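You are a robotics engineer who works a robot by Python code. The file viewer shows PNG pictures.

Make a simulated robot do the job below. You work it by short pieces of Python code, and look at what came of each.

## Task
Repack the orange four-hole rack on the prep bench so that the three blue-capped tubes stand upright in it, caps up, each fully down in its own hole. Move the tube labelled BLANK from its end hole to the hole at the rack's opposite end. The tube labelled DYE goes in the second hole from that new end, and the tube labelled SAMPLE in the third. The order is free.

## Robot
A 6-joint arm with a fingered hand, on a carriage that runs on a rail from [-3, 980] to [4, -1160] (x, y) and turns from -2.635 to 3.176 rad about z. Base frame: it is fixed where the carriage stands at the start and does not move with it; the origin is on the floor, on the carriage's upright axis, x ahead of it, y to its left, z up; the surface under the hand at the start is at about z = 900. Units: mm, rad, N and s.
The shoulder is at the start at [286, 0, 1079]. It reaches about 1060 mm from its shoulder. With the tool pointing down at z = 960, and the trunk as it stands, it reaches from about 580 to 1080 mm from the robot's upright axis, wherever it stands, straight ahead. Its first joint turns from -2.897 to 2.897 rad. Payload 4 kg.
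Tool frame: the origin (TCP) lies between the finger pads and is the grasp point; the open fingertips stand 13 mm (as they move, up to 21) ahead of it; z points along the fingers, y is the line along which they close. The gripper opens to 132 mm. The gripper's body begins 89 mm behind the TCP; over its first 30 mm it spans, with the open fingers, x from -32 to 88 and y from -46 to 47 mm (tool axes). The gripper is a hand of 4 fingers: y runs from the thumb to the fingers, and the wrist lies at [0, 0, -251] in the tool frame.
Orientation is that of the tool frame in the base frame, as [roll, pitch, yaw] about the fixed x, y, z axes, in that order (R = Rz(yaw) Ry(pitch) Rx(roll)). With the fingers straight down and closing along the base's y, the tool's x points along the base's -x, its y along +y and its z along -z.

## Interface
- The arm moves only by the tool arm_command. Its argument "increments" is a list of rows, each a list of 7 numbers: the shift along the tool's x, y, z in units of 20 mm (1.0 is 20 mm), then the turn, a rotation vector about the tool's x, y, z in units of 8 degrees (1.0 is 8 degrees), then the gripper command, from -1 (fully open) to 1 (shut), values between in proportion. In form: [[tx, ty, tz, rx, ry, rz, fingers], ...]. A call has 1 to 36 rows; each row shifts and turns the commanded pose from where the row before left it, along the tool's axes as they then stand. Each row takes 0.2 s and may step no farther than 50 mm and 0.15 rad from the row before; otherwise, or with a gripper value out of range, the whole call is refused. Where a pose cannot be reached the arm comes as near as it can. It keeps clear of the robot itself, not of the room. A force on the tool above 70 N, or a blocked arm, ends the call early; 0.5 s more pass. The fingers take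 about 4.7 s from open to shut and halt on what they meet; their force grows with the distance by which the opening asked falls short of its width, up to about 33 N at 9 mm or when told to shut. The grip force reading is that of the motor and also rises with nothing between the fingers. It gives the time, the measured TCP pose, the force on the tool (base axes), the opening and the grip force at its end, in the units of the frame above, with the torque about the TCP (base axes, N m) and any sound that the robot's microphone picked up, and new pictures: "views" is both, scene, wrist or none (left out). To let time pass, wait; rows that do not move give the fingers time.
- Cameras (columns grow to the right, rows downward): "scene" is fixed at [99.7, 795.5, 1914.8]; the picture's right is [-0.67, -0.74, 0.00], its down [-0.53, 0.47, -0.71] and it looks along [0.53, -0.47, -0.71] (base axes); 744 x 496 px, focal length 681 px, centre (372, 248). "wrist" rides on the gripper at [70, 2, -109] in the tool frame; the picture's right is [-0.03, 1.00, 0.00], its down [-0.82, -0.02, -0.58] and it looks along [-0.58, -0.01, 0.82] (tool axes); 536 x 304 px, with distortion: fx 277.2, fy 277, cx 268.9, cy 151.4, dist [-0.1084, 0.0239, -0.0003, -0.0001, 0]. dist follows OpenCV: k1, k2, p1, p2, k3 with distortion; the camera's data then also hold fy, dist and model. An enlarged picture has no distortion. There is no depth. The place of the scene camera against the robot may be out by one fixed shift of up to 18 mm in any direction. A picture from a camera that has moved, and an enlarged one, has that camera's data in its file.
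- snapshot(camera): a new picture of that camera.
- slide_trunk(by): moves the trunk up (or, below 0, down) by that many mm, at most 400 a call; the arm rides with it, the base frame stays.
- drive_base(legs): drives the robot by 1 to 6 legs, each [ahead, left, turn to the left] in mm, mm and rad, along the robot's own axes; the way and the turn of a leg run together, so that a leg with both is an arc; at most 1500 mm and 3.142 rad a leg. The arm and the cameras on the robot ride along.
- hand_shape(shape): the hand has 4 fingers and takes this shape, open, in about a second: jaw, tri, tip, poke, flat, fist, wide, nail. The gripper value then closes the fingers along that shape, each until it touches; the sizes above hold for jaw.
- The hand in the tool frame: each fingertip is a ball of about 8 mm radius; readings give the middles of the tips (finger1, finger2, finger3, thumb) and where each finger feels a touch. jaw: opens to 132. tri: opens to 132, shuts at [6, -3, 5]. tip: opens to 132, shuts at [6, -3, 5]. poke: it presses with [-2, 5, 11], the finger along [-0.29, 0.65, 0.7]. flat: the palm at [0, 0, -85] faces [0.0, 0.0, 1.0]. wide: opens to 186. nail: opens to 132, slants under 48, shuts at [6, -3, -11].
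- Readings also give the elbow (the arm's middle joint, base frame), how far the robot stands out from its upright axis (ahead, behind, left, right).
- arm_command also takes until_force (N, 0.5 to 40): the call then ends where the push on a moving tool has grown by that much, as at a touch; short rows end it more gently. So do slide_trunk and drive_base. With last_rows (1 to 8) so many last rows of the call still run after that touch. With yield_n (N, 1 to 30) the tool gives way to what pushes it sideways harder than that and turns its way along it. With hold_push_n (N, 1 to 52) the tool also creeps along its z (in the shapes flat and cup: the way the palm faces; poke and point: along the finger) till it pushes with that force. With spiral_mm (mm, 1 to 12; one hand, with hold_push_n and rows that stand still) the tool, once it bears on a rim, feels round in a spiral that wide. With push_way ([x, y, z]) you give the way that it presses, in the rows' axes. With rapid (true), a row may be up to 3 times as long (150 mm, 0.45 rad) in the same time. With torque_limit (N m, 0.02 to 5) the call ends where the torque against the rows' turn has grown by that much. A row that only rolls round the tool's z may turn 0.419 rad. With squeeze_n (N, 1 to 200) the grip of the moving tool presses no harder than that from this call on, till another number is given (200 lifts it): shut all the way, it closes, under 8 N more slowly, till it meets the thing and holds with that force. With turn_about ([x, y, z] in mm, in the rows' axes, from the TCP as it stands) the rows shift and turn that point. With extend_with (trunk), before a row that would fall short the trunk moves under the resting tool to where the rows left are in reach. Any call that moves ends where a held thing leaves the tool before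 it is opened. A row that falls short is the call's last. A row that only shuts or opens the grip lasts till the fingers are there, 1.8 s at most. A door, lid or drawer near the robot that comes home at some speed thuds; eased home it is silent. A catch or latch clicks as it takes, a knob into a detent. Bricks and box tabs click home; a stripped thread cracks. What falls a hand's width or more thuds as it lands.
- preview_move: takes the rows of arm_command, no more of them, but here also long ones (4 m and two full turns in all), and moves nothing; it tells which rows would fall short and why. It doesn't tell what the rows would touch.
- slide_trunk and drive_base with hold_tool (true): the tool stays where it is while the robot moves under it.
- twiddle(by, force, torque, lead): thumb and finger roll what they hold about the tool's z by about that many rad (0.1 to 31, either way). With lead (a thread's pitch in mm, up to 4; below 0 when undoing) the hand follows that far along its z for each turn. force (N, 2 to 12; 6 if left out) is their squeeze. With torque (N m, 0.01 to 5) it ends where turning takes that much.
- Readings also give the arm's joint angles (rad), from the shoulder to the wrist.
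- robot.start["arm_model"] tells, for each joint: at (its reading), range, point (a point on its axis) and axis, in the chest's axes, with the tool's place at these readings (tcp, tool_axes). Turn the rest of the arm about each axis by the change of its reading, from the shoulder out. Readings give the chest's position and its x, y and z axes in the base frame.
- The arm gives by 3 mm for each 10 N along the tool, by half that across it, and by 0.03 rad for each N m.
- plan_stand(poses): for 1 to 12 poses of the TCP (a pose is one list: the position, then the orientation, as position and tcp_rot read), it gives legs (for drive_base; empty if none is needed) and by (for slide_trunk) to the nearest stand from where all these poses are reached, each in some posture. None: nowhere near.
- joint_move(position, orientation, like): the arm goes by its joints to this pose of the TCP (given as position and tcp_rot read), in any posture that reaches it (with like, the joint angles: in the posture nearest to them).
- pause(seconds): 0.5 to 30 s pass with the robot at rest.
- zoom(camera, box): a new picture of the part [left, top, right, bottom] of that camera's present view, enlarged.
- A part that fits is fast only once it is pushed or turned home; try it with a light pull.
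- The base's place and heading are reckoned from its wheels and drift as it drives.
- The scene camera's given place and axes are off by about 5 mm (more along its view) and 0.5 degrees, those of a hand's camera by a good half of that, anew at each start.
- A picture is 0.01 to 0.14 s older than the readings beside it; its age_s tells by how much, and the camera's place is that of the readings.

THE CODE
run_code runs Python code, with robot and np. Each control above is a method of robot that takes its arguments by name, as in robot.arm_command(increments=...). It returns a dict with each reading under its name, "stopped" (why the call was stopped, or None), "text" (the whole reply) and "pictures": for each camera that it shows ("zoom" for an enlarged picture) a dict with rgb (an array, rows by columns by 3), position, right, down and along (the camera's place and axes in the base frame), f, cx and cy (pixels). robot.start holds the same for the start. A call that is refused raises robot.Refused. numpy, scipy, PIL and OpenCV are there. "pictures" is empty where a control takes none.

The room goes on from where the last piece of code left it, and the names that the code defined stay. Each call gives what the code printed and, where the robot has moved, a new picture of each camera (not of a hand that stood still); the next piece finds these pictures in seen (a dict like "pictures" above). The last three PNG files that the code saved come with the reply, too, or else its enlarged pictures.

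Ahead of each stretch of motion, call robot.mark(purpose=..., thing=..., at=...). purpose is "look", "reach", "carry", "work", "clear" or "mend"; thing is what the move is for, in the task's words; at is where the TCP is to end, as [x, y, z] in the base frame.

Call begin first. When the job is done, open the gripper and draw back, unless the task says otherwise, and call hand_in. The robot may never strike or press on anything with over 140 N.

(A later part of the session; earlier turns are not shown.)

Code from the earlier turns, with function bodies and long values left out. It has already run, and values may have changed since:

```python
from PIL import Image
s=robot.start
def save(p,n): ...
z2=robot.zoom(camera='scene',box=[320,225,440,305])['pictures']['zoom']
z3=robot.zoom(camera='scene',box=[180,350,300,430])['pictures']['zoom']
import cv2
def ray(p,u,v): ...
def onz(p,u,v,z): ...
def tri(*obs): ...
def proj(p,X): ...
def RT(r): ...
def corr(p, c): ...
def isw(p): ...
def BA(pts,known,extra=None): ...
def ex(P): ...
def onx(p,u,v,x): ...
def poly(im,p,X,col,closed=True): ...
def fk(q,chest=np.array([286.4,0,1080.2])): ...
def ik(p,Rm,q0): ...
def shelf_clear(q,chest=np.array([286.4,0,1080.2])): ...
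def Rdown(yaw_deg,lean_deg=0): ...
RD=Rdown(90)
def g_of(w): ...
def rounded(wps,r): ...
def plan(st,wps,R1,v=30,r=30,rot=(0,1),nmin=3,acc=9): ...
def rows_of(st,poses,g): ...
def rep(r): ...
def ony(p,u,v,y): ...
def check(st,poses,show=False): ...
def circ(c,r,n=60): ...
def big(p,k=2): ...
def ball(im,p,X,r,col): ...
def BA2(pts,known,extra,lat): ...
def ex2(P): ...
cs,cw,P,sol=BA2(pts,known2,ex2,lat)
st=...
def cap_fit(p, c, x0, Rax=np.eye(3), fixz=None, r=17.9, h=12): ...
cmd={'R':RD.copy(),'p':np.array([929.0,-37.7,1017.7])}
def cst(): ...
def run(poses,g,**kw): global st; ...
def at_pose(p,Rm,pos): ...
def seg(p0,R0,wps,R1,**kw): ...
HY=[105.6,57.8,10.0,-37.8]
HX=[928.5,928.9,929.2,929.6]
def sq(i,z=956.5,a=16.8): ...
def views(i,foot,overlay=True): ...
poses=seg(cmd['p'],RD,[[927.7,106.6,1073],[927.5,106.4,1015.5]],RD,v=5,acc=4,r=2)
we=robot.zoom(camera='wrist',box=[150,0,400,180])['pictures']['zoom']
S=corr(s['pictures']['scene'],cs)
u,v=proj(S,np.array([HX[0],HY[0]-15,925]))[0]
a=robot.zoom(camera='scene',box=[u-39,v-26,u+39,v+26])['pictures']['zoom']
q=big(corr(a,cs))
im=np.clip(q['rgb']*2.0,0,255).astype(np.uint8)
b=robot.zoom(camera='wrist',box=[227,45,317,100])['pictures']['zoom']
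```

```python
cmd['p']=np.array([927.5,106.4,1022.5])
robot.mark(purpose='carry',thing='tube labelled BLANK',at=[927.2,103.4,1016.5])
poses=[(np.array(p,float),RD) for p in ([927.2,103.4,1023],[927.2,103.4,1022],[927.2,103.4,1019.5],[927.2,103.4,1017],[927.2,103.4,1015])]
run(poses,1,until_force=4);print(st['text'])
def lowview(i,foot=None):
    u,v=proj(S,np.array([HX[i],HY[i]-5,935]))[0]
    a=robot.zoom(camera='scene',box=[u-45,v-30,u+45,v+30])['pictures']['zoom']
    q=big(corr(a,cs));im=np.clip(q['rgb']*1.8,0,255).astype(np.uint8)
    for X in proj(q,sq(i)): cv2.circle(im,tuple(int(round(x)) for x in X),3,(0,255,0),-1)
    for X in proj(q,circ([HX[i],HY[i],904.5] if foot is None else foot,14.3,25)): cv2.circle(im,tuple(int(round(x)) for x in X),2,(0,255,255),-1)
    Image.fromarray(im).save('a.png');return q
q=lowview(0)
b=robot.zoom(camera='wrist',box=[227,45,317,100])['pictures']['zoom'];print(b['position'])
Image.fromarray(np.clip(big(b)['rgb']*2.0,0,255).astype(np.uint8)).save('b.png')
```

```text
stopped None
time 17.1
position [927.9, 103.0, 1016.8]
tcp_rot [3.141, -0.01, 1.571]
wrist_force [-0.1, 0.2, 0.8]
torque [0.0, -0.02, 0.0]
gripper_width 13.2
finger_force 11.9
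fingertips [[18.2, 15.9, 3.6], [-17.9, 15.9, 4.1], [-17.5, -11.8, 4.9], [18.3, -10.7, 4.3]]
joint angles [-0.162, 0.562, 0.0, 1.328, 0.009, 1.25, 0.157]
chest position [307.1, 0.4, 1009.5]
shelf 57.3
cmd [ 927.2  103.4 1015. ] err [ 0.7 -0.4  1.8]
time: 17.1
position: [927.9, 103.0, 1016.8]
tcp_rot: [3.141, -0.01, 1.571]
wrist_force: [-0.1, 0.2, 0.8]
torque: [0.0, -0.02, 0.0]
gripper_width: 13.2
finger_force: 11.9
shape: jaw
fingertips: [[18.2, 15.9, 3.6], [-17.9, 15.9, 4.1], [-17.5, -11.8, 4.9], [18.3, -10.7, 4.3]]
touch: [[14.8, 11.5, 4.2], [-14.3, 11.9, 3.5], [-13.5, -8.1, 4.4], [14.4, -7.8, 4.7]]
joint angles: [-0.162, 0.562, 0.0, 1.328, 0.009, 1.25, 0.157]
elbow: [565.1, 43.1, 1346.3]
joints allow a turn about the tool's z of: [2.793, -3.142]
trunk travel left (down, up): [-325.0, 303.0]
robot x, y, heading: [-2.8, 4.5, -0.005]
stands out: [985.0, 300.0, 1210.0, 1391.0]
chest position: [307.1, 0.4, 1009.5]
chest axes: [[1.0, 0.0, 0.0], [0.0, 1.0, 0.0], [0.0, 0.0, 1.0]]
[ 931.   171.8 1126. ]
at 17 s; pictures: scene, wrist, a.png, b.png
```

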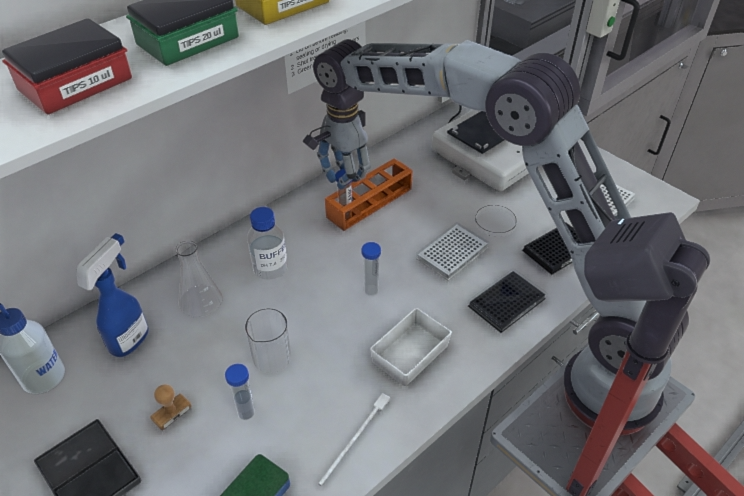

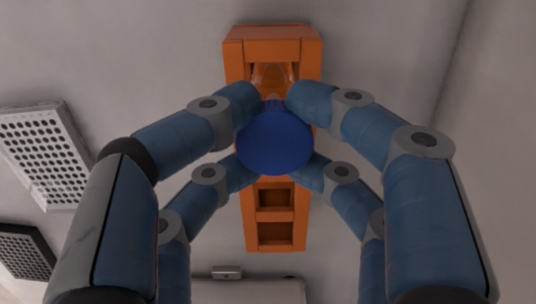

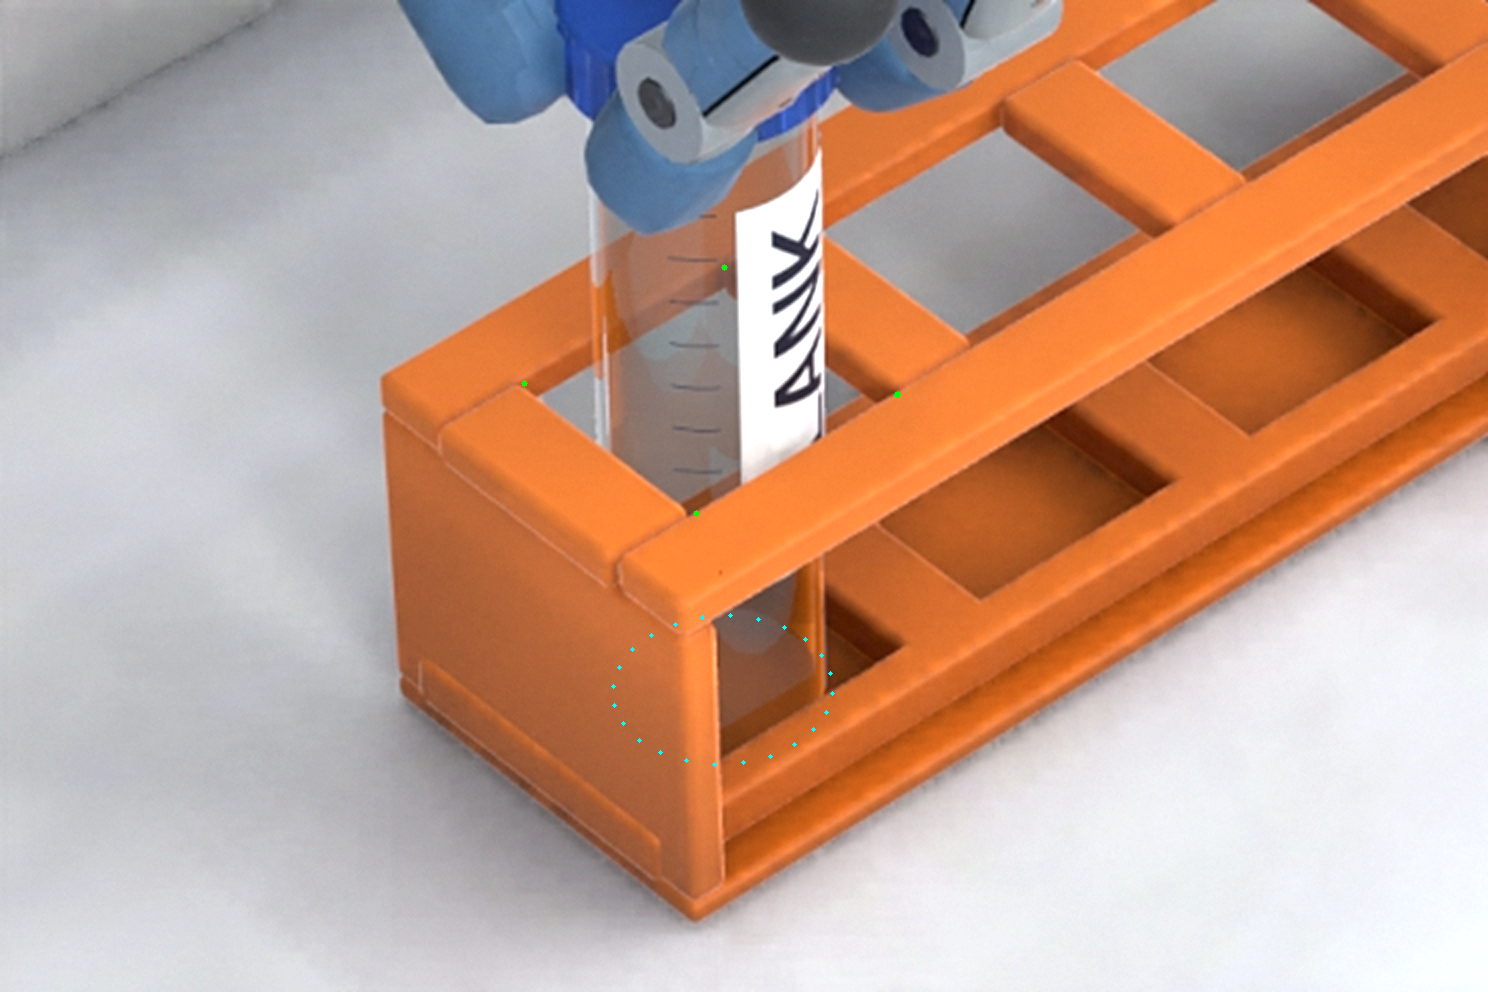

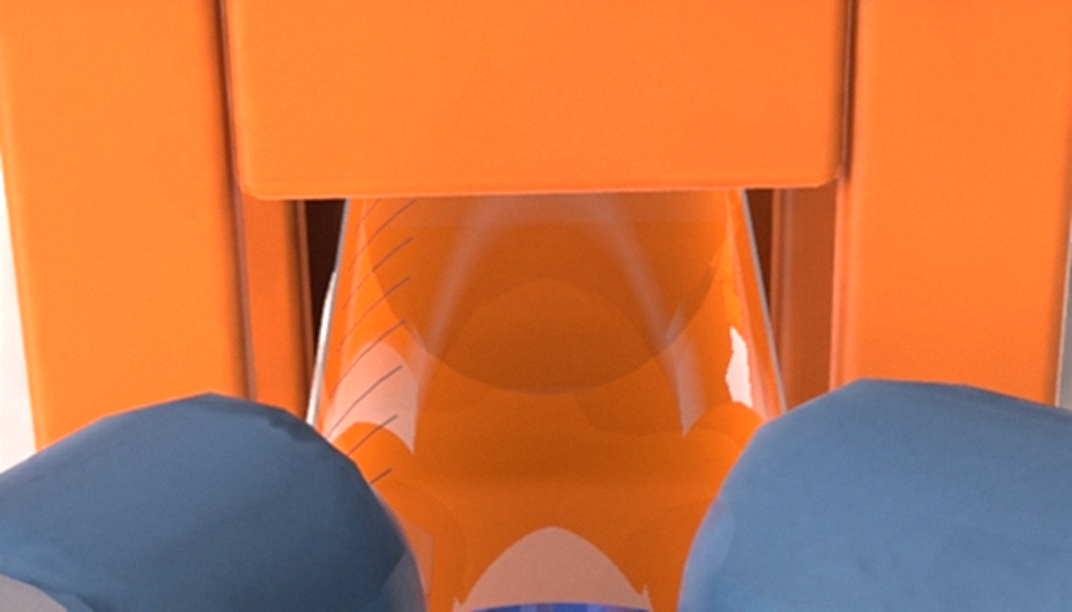

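```python
cmd['p']=np.array([927.7,103.2,1016.4])
robot.mark(purpose='clear',thing='tube labelled BLANK',at=[927.7,103.2,1016.4])
ok=run([(cmd['p'],RD)],g_of(46))
if ok and st['gripper_width']>40:
    robot.mark(purpose='reach',thing='tube labelled SAMPLE',at=[737.2,202.8,1015])
    poses=seg(cmd['p'],RD,[[927.7,103.2,1060],[737.2,202.8,1060],[737.2,202.8,1044]],RD,v=26,acc=7,r=[(20,25),(40,15)])
    print(check(st,poses));run(poses,g_of(46))
    wf=robot.zoom(camera='wrist',box=[150,45,400,207])['pictures']['zoom'];zf=robot.zoom(camera='scene',box=[290,150,470,305])['pictures']['zoom']
    print(wf['position'],at_pose(wf,cmd['R'],cmd['p'])['position'])
    print(cap_fit(at_pose(wf,cmd['R'],cmd['p']),cw,[737,203,1016.5],fixz=1016.5),cap_fit(wf,cw,[737,203,1016.5],fixz=1016.5),cap_fit(z2,cs,[737,203,1016.5],fixz=1016.5))
```

```text
stopped None
time 18.8
position [928.4, 103.6, 1014.9]
tcp_rot [-3.14, -0.01, 1.571]
wrist_force [-0.5, 1.4, 1.2]
torque [0.01, 0.03, 0.0]
gripper_width 48.1
finger_force 0.0
fingertips [[17.6, 31.6, 5.1], [-17.7, 33.1, 4.8], [-18.3, -31.3, 5.0], [18.6, -30.9, 5.4]]
joint angles [-0.162, 0.562, 0.0, 1.33, 0.009, 1.25, 0.157]
chest position [307.1, 0.4, 1009.5]
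shelf 57.8
cmd [ 927.7  103.2 1016.4] err [ 0.7  0.4 -1.5]
28.42715600298179
stopped None
time 22.1
position [737.3, 204.3, 1042.1]
tcp_rot [3.141, -0.01, 1.571]
wrist_force [-0.1, -0.5, 0.3]
torque [0.05, 0.0, 0.0]
gripper_width 48.2
finger_force 0.1
fingertips [[17.6, 31.6, 5.1], [-17.7, 33.1, 4.8], [-18.3, -31.3, 5.0], [18.6, -30.9, 5.4]]
joint angles [-0.438, 0.188, 0.0, 1.827, 0.009, 1.122, 0.433]
chest position [307.1, 0.4, 1009.5]
shelf 93.1
cmd [ 737.2  202.8 1044. ] err [ 0.1  1.5 -1.9]
[ 739.2  273.  1151.8] [ 739.   272.8 1152.7]
(array([ 738.87,  199.91, 1016.5 ,   17.71]), np.float64(0.556613793402702)) (array([ 739.08,  201.79, 1016.5 ,   17.51]), np.float64(0.5741007708435623)) (array([ 738.51,  202.44, 1016.5 ,   17.59]), np.float64(0.22145999818383552))
at 22 s; pictures: scene, wrist, 054_zoom.png, 055_zoom.png
```

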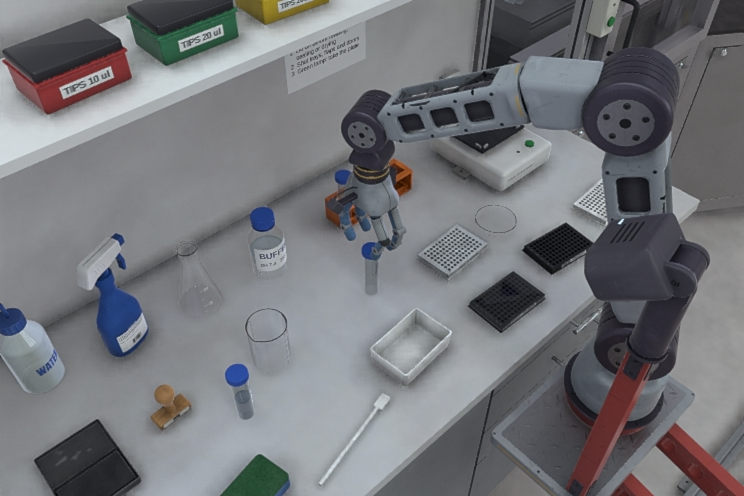

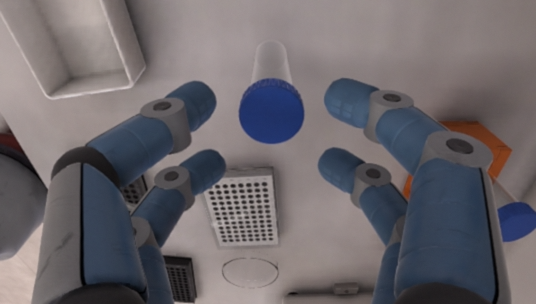

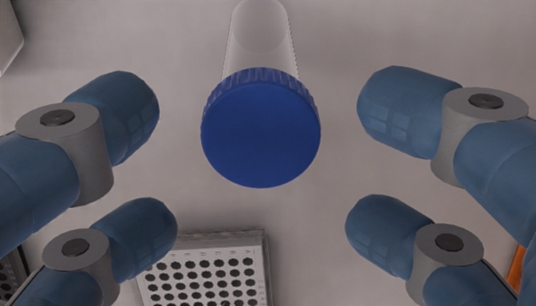

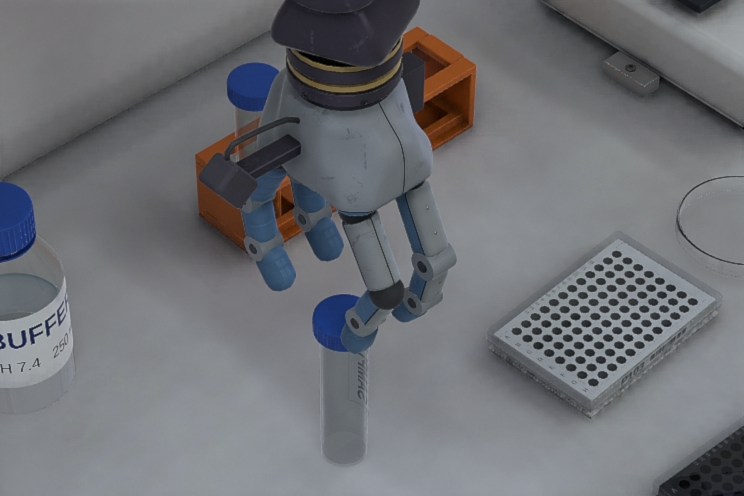

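```python
cmd['p']=np.array([737.3,204.2,1042.3])
robot.mark(purpose='reach',thing='tube labelled SAMPLE',at=[737.1,204.0,1014.7])
ok=run(seg(cmd['p'],RD,[[737.1,204.0,1014.7]],RD,v=11,acc=6),g_of(38))
if ok: run([(cmd['p'],RD)],1,squeeze_n=12);print(st['text'])
zg=robot.zoom(camera='scene',box=[315,220,440,303])['pictures']['zoom'];wg=robot.zoom(camera='wrist',box=[150,25,400,187])['pictures']['zoom']
```

```text
stopped None
time 23.6
position [737.3, 202.0, 1016.2]
tcp_rot [-3.14, -0.01, 1.571]
wrist_force [-0.4, -0.3, 0.0]
torque [-0.04, 0.01, 0.0]
gripper_width 37.7
finger_force 0.1
fingertips [[18.1, 26.2, 5.1], [-17.8, 27.0, 4.6], [-17.6, -26.8, 4.4], [19.1, -26.9, 4.2]]
joint angles [-0.435, 0.211, 0.0, 1.873, 0.009, 1.056, 0.428]
chest position [307.1, 0.4, 1009.5]
shelf 114.2
cmd [ 737.1  204.  1014.7] err [ 0.2 -2.   1.5]
stopped None
time 25.3
position [737.4, 202.1, 1016.4]
tcp_rot [-3.14, -0.01, 1.571]
wrist_force [-0.5, -0.4, 0.4]
torque [0.03, -0.02, -0.01]
gripper_width 16.2
finger_force 11.7
fingertips [[17.9, 12.6, 3.5], [-18.2, 11.8, 4.1], [-17.9, -13.6, 3.0], [18.5, -14.5, 3.8]]
joint angles [-0.435, 0.211, 0.0, 1.873, 0.009, 1.056, 0.428]
chest position [307.1, 0.4, 1009.5]
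shelf 114.2
cmd [ 737.1  204.  1014.7] err [ 0.3 -1.9  1.7]
time: 25.3
position: [737.4, 202.1, 1016.4]
tcp_rot: [-3.14, -0.01, 1.571]
wrist_force: [-0.5, -0.4, 0.4]
mean force: [0.01, -0.18, 0.18]
torque: [0.03, -0.02, -0.01]
gripper_width: 16.2
finger_force: 11.7
shape: jaw
fingertips: [[17.9, 12.6, 3.5], [-18.2, 11.8, 4.1], [-17.9, -13.6, 3.0], [18.5, -14.5, 3.8]]
touch: [[15.6, 8.4, 4.0], [-14.2, 8.7, 3.5], [-14.1, -11.2, 3.9], [14.7, -10.8, 3.0]]
joint angles: [-0.435, 0.211, 0.0, 1.873, 0.009, 1.056, 0.428]
elbow: [423.8, 54.5, 1416.7]
joints allow a turn about the tool's z of: [2.443, -3.316]
trunk travel left (down, up): [-325.0, 303.0]
robot x, y, heading: [-2.8, 4.5, -0.005]
stands out: [796.0, 300.0, 1210.0, 1391.0]
chest position: [307.1, 0.4, 1009.5]
chest axes: [[1.0, 0.0, 0.0], [0.0, 1.0, 0.0], [0.0, 0.0, 1.0]]
at 25 s; pictures: scene, wrist, 059_zoom.png, 060_zoom.png
```

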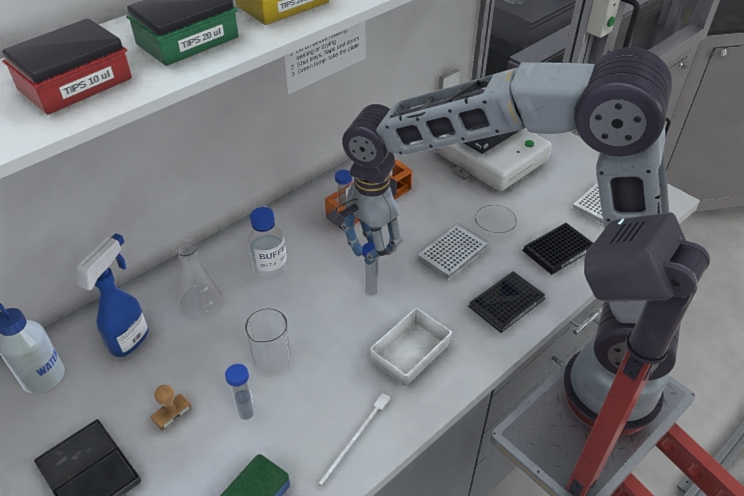

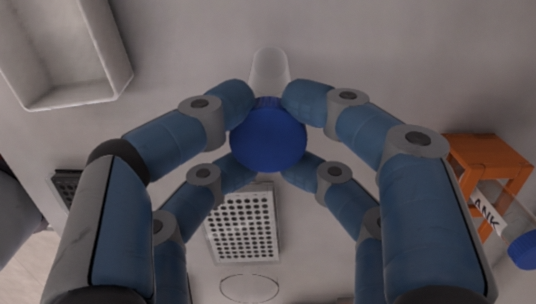

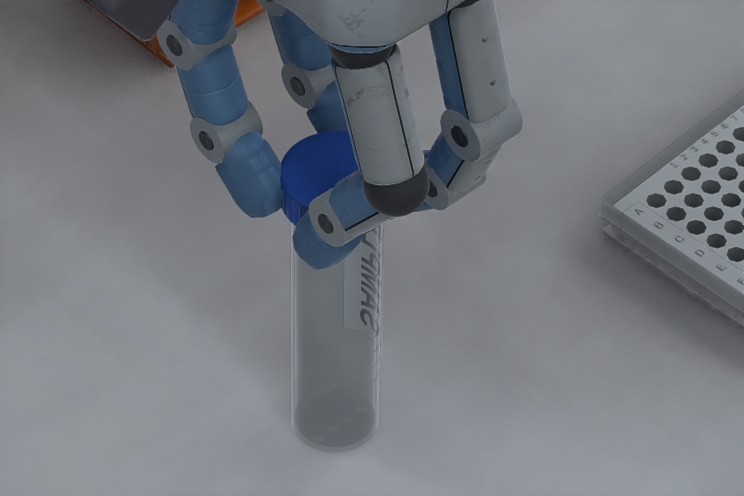

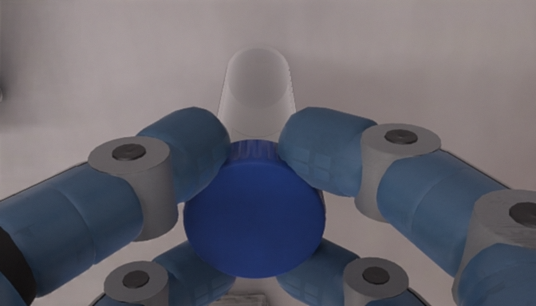

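```python
def tubeview(top,foot,gain=1.6):
    u,v=proj(S,(np.array(top)+foot)/2)[0]
    a=robot.zoom(camera='scene',box=[u-48,v-32,u+48,v+32])['pictures']['zoom']
    b=robot.zoom(camera='wrist',box=[150,35,390,180])['pictures']['zoom']
    out=[]
    for p,c,n in((a,cs,'a.png'),(b,cw,'b.png')):
        q=big(corr(p,c));im=np.clip(q['rgb']*gain,0,255).astype(np.uint8)
        for X in proj(q,circ(top,17.6,25)): cv2.circle(im,tuple(int(round(x)) for x in X),2,(0,255,0),-1)
        for X in proj(q,circ(foot,14.3,25)): cv2.circle(im,tuple(int(round(x)) for x in X),2,(255,0,0),-1)
        Image.fromarray(im).save(n);out.append(q)
    print(b['position']);return out
QS,QW=tubeview([738,202.5,1016.5],[738,202.5,901.7])
```

```text
[ 739.7  269.8 1125.1]
at 25 s; pictures: a.png, b.png
```

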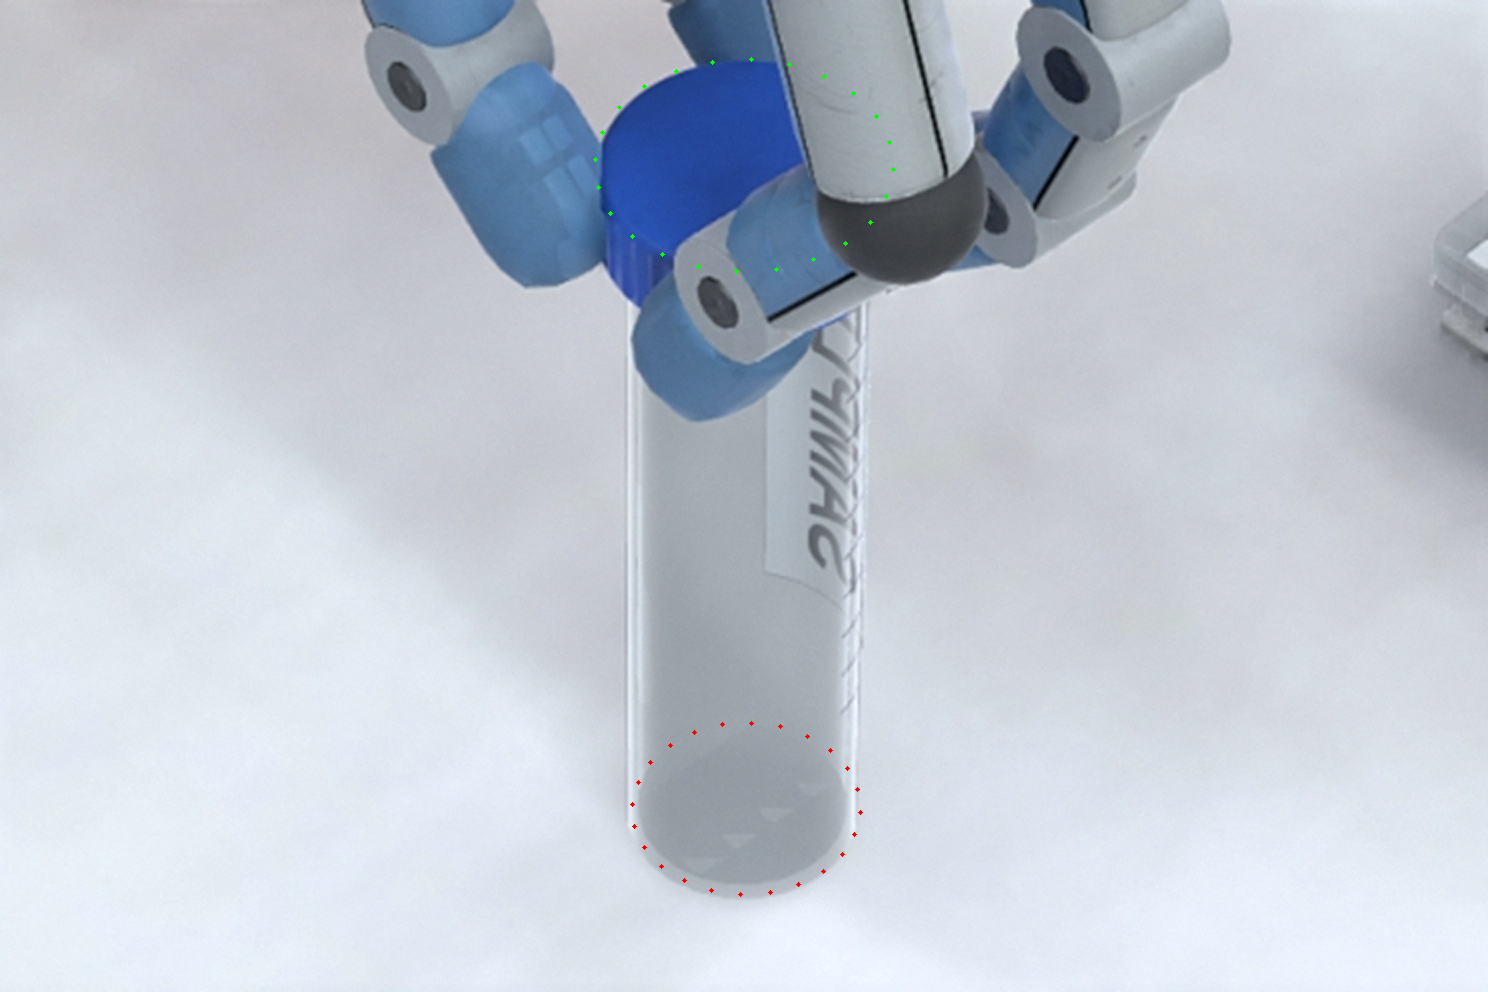

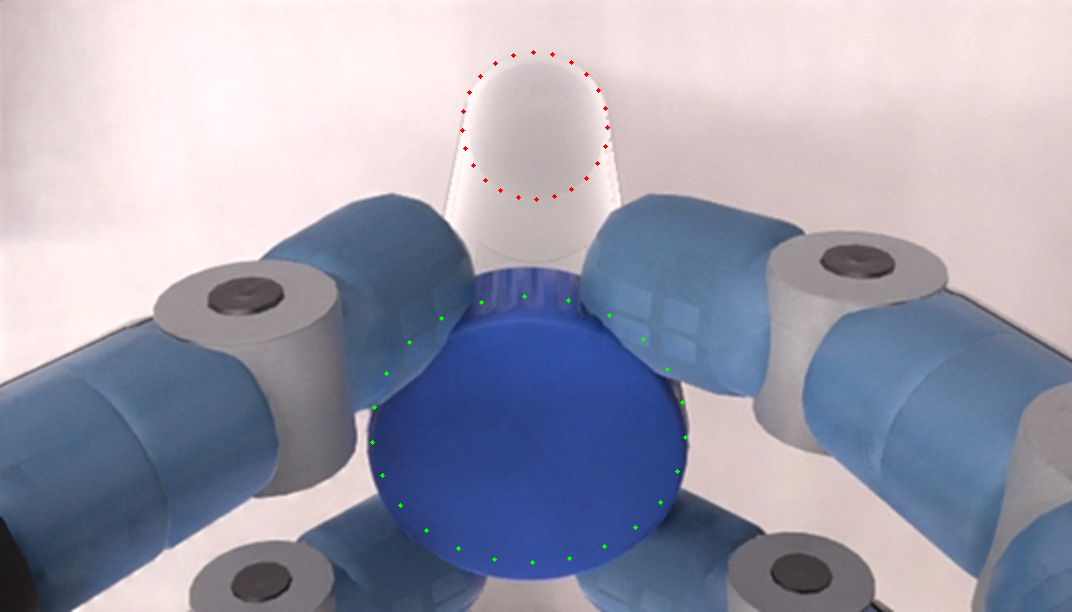

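```python
robot.mark(purpose='carry',thing='tube labelled SAMPLE',at=[928.3,10.8,1018])
p0=cmd['p'].copy()
poses=seg(p0,RD,[p0+[0,0,45],[850,45,1078],[928.3,10.8,1076.7]],RD,v=26,acc=6,r=[(30,40),(60,50)])
c=check(st,poses,True)
if c>12: run(poses,1);print(st.get('touch'))
def hover(i,z):
    u,v=proj(S,np.array([HX[i],HY[i],985]))[0]
    a=robot.zoom(camera='scene',box=[u-48,v-32,u+48,v+32])['pictures']['zoom']
    b=robot.zoom(camera='wrist',box=[217,17,327,82])['pictures']['zoom']
    out=[]
    for p,c,n in((a,cs,'a.png'),(b,cw,'b.png')):
        q=big(corr(p,c));im=np.clip(q['rgb']*1.5,0,255).astype(np.uint8)
        for X in proj(q,sq(i)): cv2.circle(im,tuple(int(round(x)) for x in X),3,(0,255,0),-1)
        for dz in (0,60):
            for X in proj(q,circ([HX[i],HY[i],z+dz],14.4,25)): cv2.circle(im,tuple(int(round(x)) for x in X),2,(0,255,255),-1)
        Image.fromarray(im).save(n);out.append(q)
    print(b['position']);return out
QS,QW=hover(2,963.5)
```

```text
[ 737.1   204.   1018.05] 111.6
[ 737.1  204.  1027. ] 104.4
[ 738.16  202.51 1041.34] 92.7
[ 745.54  192.12 1056.35] 77.1
[ 758.89  173.32 1063.19] 63.8
[ 772.85  153.65 1065.49] 54.2
[ 786.81  133.99 1067.76] 45.5
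[ 800.78  114.32 1070.02] 38.1
[ 814.74   94.65 1072.29] 32.1
[ 829.53   75.59 1074.36] 28.5
[ 846.2    58.1  1075.96] 26.8
[ 864.87   42.72 1076.98] 22.1
[ 885.44   29.98 1077.33] 18.0
[ 903.71   21.54 1077.11] 15.9
[ 917.03   15.72 1076.89] 15.1
[ 925.23   12.14 1076.75] 14.9
[ 928.3   10.8 1076.7] 14.9
stopped None
time 29.1
position [928.4, 9.0, 1076.9]
tcp_rot [-3.139, 0.0, 1.572]
wrist_force [0.1, 0.3, -0.7]
torque [-0.01, -0.03, -0.01]
gripper_width 16.2
finger_force 12.0
fingertips [[17.9, 12.6, 3.5], [-18.2, 11.8, 4.1], [-17.9, -13.6, 3.0], [18.5, -14.5, 3.8]]
joint angles [-0.014, 0.518, 0.0, 1.239, 0.0, 1.386, 0.012]
chest position [307.1, 0.4, 1009.5]
shelf 15.0
cmd [ 928.3   10.8 1076.7] err [ 0.1 -1.8  0.2]
[[14.7, 8.8, 4.0], [-14.1, 8.9, 4.2], [-15.1, -9.3, 4.2], [14.3, -10.8, 2.7]]
[ 931.1   76.3 1186.1]
at 29 s; pictures: scene, wrist, a.png, b.png
```

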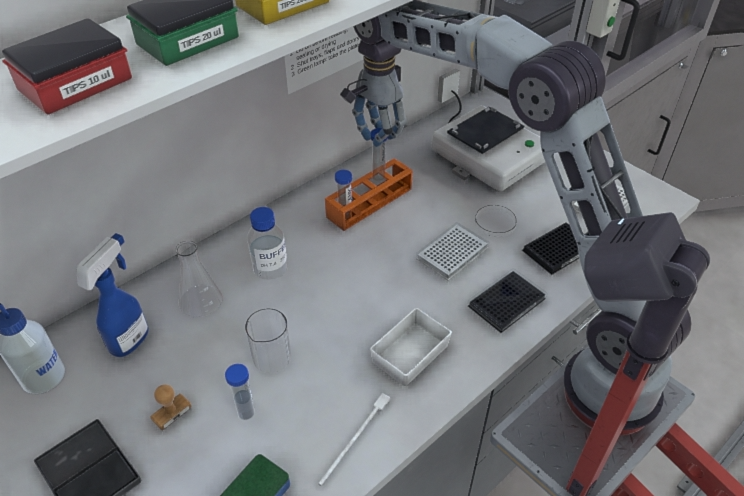

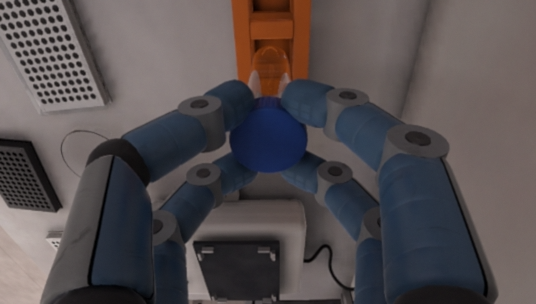

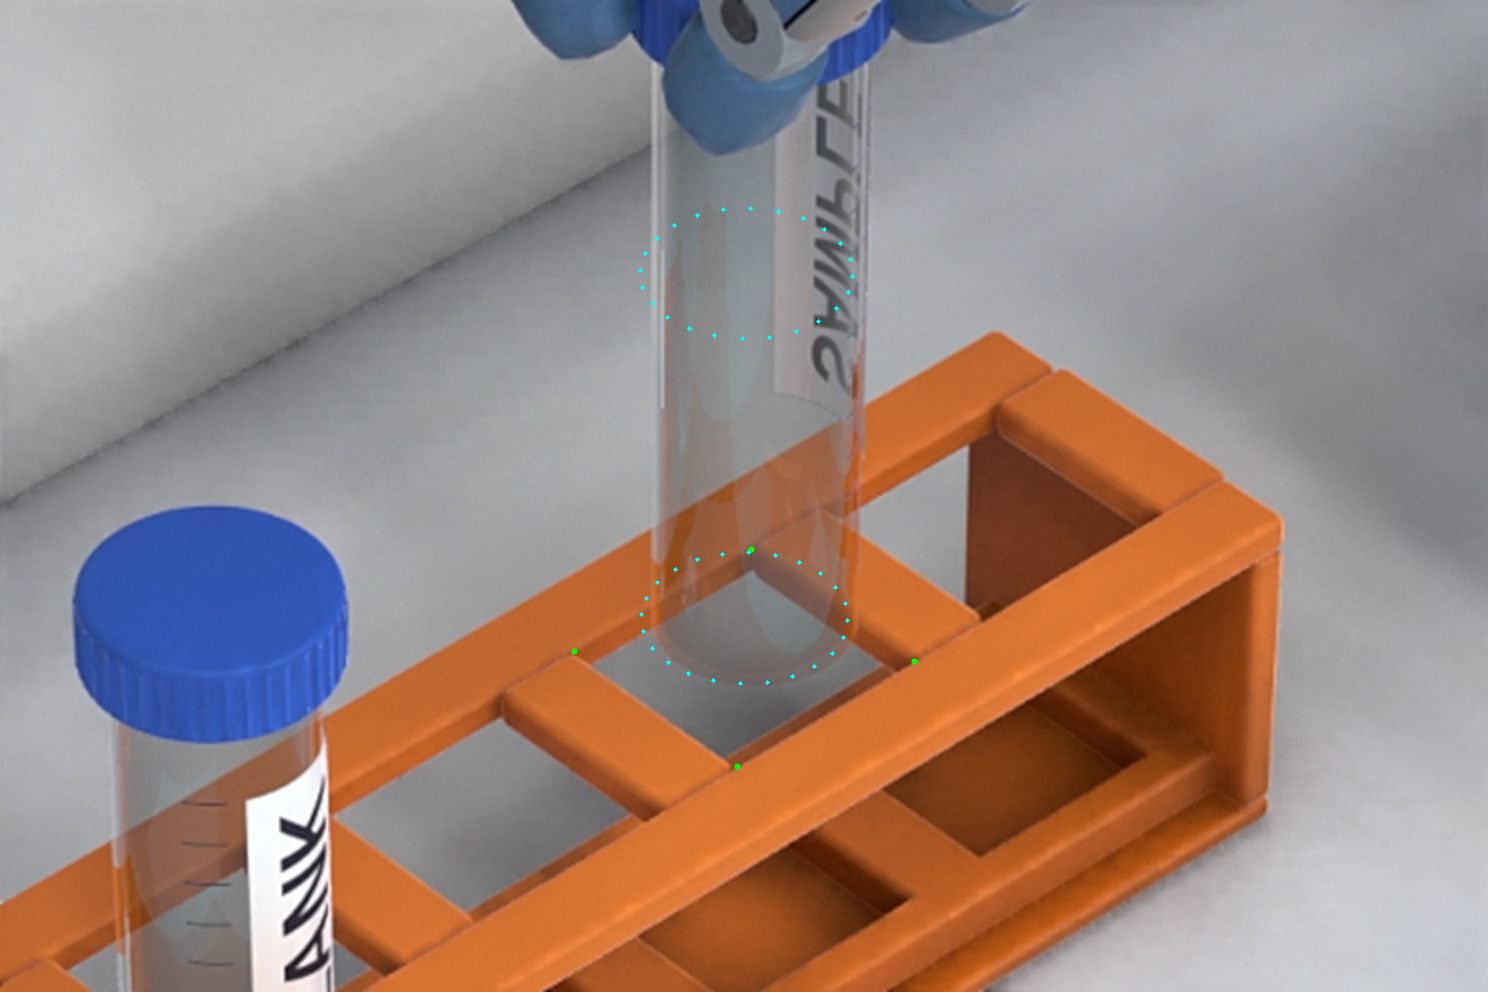

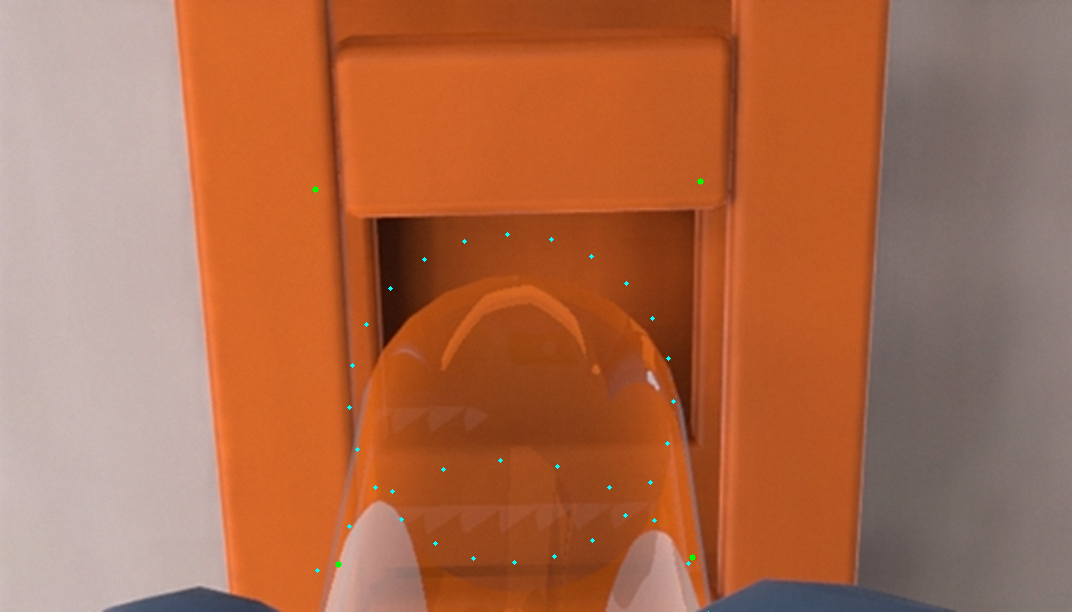

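```python
robot.mark(purpose='carry',thing='tube labelled SAMPLE',at=[929.7,10.9,1016])
poses=seg(cmd['p'],RD,[[929.7,10.9,1072],[929.7,10.9,1015.8]],RD,v=5,acc=4,r=2)
run(poses,1,until_force=4);print(st.get('touch'))
q=lowview(2)
b=robot.zoom(camera='wrist',box=[227,45,317,100])['pictures']['zoom'];print(b['position'])
Image.fromarray(np.clip(big(b)['rgb']*2.0,0,255).astype(np.uint8)).save('b.png')
```

```text
stopped None
time 32.2
position [928.6, 9.9, 1017.1]
tcp_rot [-3.141, 0.0, 1.572]
wrist_force [-0.6, -0.7, 2.1]
torque [0.01, -0.03, 0.0]
gripper_width 16.5
finger_force 12.0
fingertips [[17.9, 12.6, 3.5], [-18.2, 11.8, 4.1], [-17.9, -13.6, 3.0], [18.5, -14.5, 3.8]]
joint angles [-0.016, 0.545, 0.0, 1.354, 0.0, 1.243, 0.014]
chest position [307.0, 0.4, 1009.5]
shelf 56.3
cmd [ 929.7   10.9 1015.8] err [-1.1 -1.   1.3]
[[15.3, 9.3, 3.9], [-14.1, 9.1, 4.3], [-15.3, -9.9, 4.2], [13.8, -11.5, 3.4]]
[ 930.8   77.1 1126.6]
at 32 s; pictures: scene, wrist, a.png, b.png
```

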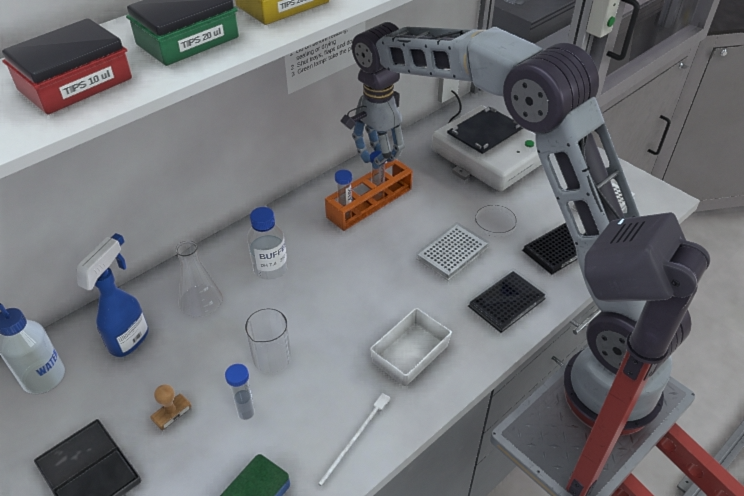

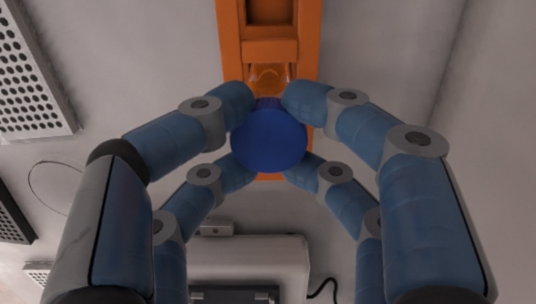

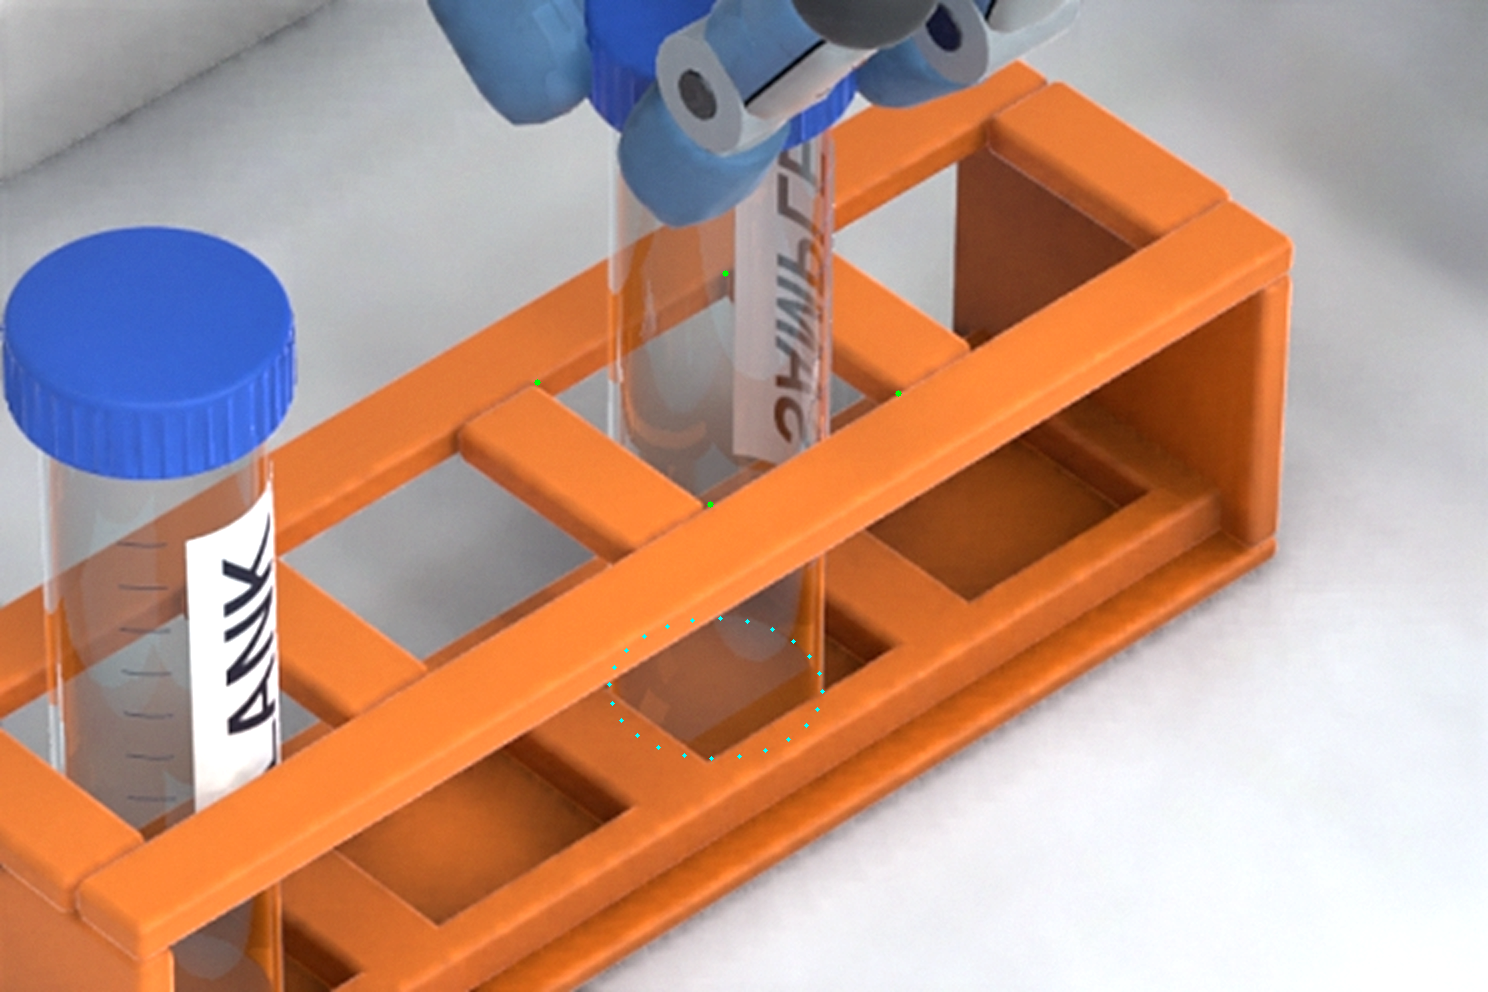

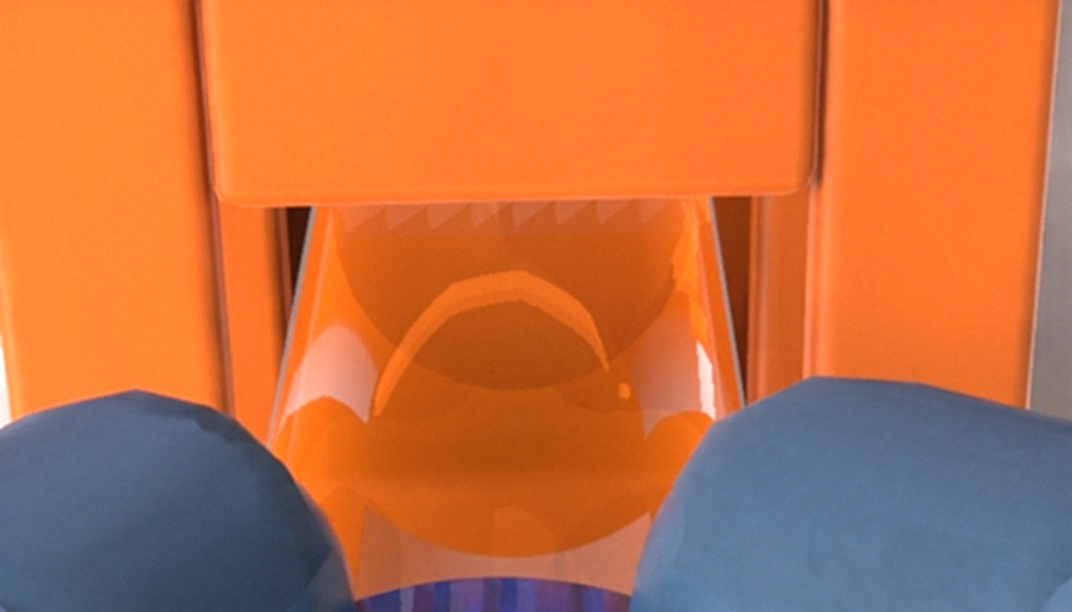

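```python
dc,e=cap_fit(z3,cs,[678,539,1016.5],fixz=1016.5);print(dc,e)
tg=np.array([dc[0]-1.4,dc[1]+1.8,1042.3])
p0=cmd['p'].copy()
poses=seg(p0,RD,[[p0[0],p0[1],1061],[tg[0],tg[1],1061],tg],RD,v=36,acc=7,r=[(18,25),(50,15)])
pv=robot.preview_move(increments=rows_of(cst(),poses,g_of(46)))['text'];print(pv,check(st,poses,True))
if 'every row is in reach' in pv and abs(dc[0]-678)<4 and abs(dc[1]-539)<4:
    robot.mark(purpose='clear',thing='tube labelled SAMPLE',at=[float(x) for x in p0])
    ok=run([(p0,RD)],g_of(46))
    if ok and st['gripper_width']>40:
        robot.mark(purpose='reach',thing='tube labelled DYE',at=[float(tg[0]),float(tg[1]),1015])
        run(poses,g_of(46))
        wf=robot.zoom(camera='wrist',box=[150,45,400,207])['pictures']['zoom'];zf=robot.zoom(camera='scene',box=[170,300,340,430])['pictures']['zoom']
        print(wf['position'],at_pose(wf,cmd['R'],cmd['p'])['position'])
        print(cap_fit(at_pose(wf,cmd['R'],cmd['p']),cw,dc[:3],fixz=1016.5),cap_fit(wf,cw,dc[:3],fixz=1016.5))
```

```text
[ 678.5   538.87 1016.5    17.64] 0.19365218332008519
[ 929.7    10.9  1019.89] 54.2
[ 929.7    10.9  1030.81] 47.0
[ 929.4    11.54 1048.5 ] 34.9
[ 921.07   29.01 1060.8 ] 26.6
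[ 907.56   57.34 1061.  ] 27.5
[ 892.45   89.02 1061.  ] 29.5
[ 877.34  120.71 1061.  ] 32.0
[ 862.24  152.39 1061.  ] 35.1
[ 847.13  184.07 1061.  ] 38.7
[ 832.02  215.75 1061.  ] 41.7
[ 816.92  247.43 1061.  ] 41.8
[ 801.81  279.12 1061.  ] 43.6
[ 786.7  310.8 1061. ] 47.8
[ 771.6   342.48 1061.  ] 54.2
[ 756.49  374.16 1061.  ] 62.5
[ 741.38  405.84 1061.  ] 72.3
[ 726.28  437.52 1061.  ] 83.4
[ 711.17  469.21 1061.  ] 95.4
[ 697.66  497.54 1060.98] 106.7
[ 687.11  519.66 1059.48] 116.7
[ 679.79  535.01 1054.72] 125.4
[ 677.11  540.64 1046.39] 131.8
[ 677.1   540.67 1042.3 ] 133.9
every row is in reach
fingertips at the last pose, as now bent (base frame): [[691.0, 558.0, 1040.0], [690.0, 522.0, 1040.0], [664.0, 522.0, 1040.0], [664.0, 559.0, 1040.0]] 26.572412466443772
stopped None
time 33.8
position [929.1, 9.8, 1017.1]
tcp_rot [-3.139, 0.0, 1.572]
wrist_force [-0.2, 0.2, -0.9]
torque [0.0, -0.02, -0.02]
gripper_width 45.8
finger_force 0.1
fingertips [[17.5, 32.1, 5.1], [-17.3, 32.1, 5.6], [-17.6, -30.8, 6.6], [17.7, -31.6, 5.9]]
joint angles [-0.016, 0.546, 0.0, 1.356, 0.0, 1.241, 0.014]
chest position [307.1, 0.4, 1009.5]
shelf 57.1
cmd [ 929.7   10.9 1015.8] err [-0.6 -1.1  1.3]
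stopped None
time 38.8
position [679.6, 539.7, 1044.8]
tcp_rot [-3.139, 0.002, 1.572]
wrist_force [-0.1, -0.3, 0.4]
torque [0.0, 0.02, 0.0]
gripper_width 45.7
finger_force 0.0
fingertips [[18.5, 31.4, 6.5], [-17.3, 32.1, 5.6], [-17.6, -30.8, 6.6], [17.7, -31.6, 5.9]]
joint angles [-0.969, 0.62, 0.0, 1.154, 0.0, 1.37, 0.967]
chest position [307.1, 0.4, 1009.5]
shelf 132.7
cmd [ 677.1   540.67 1042.3 ] err [ 2.5  -0.97  2.5 ]
[ 679.9  609.3 1153.8] [ 678.9   610.67 1151.  ]
(array([ 678.22,  541.08, 1016.5 ,   17.09]), np.float64(0.7654490235630145)) (array([ 678.86,  537.94, 1016.5 ,   17.48]), np.float64(0.7367070496733457))
at 39 s; pictures: scene, wrist, 075_zoom.png, 076_zoom.png
```

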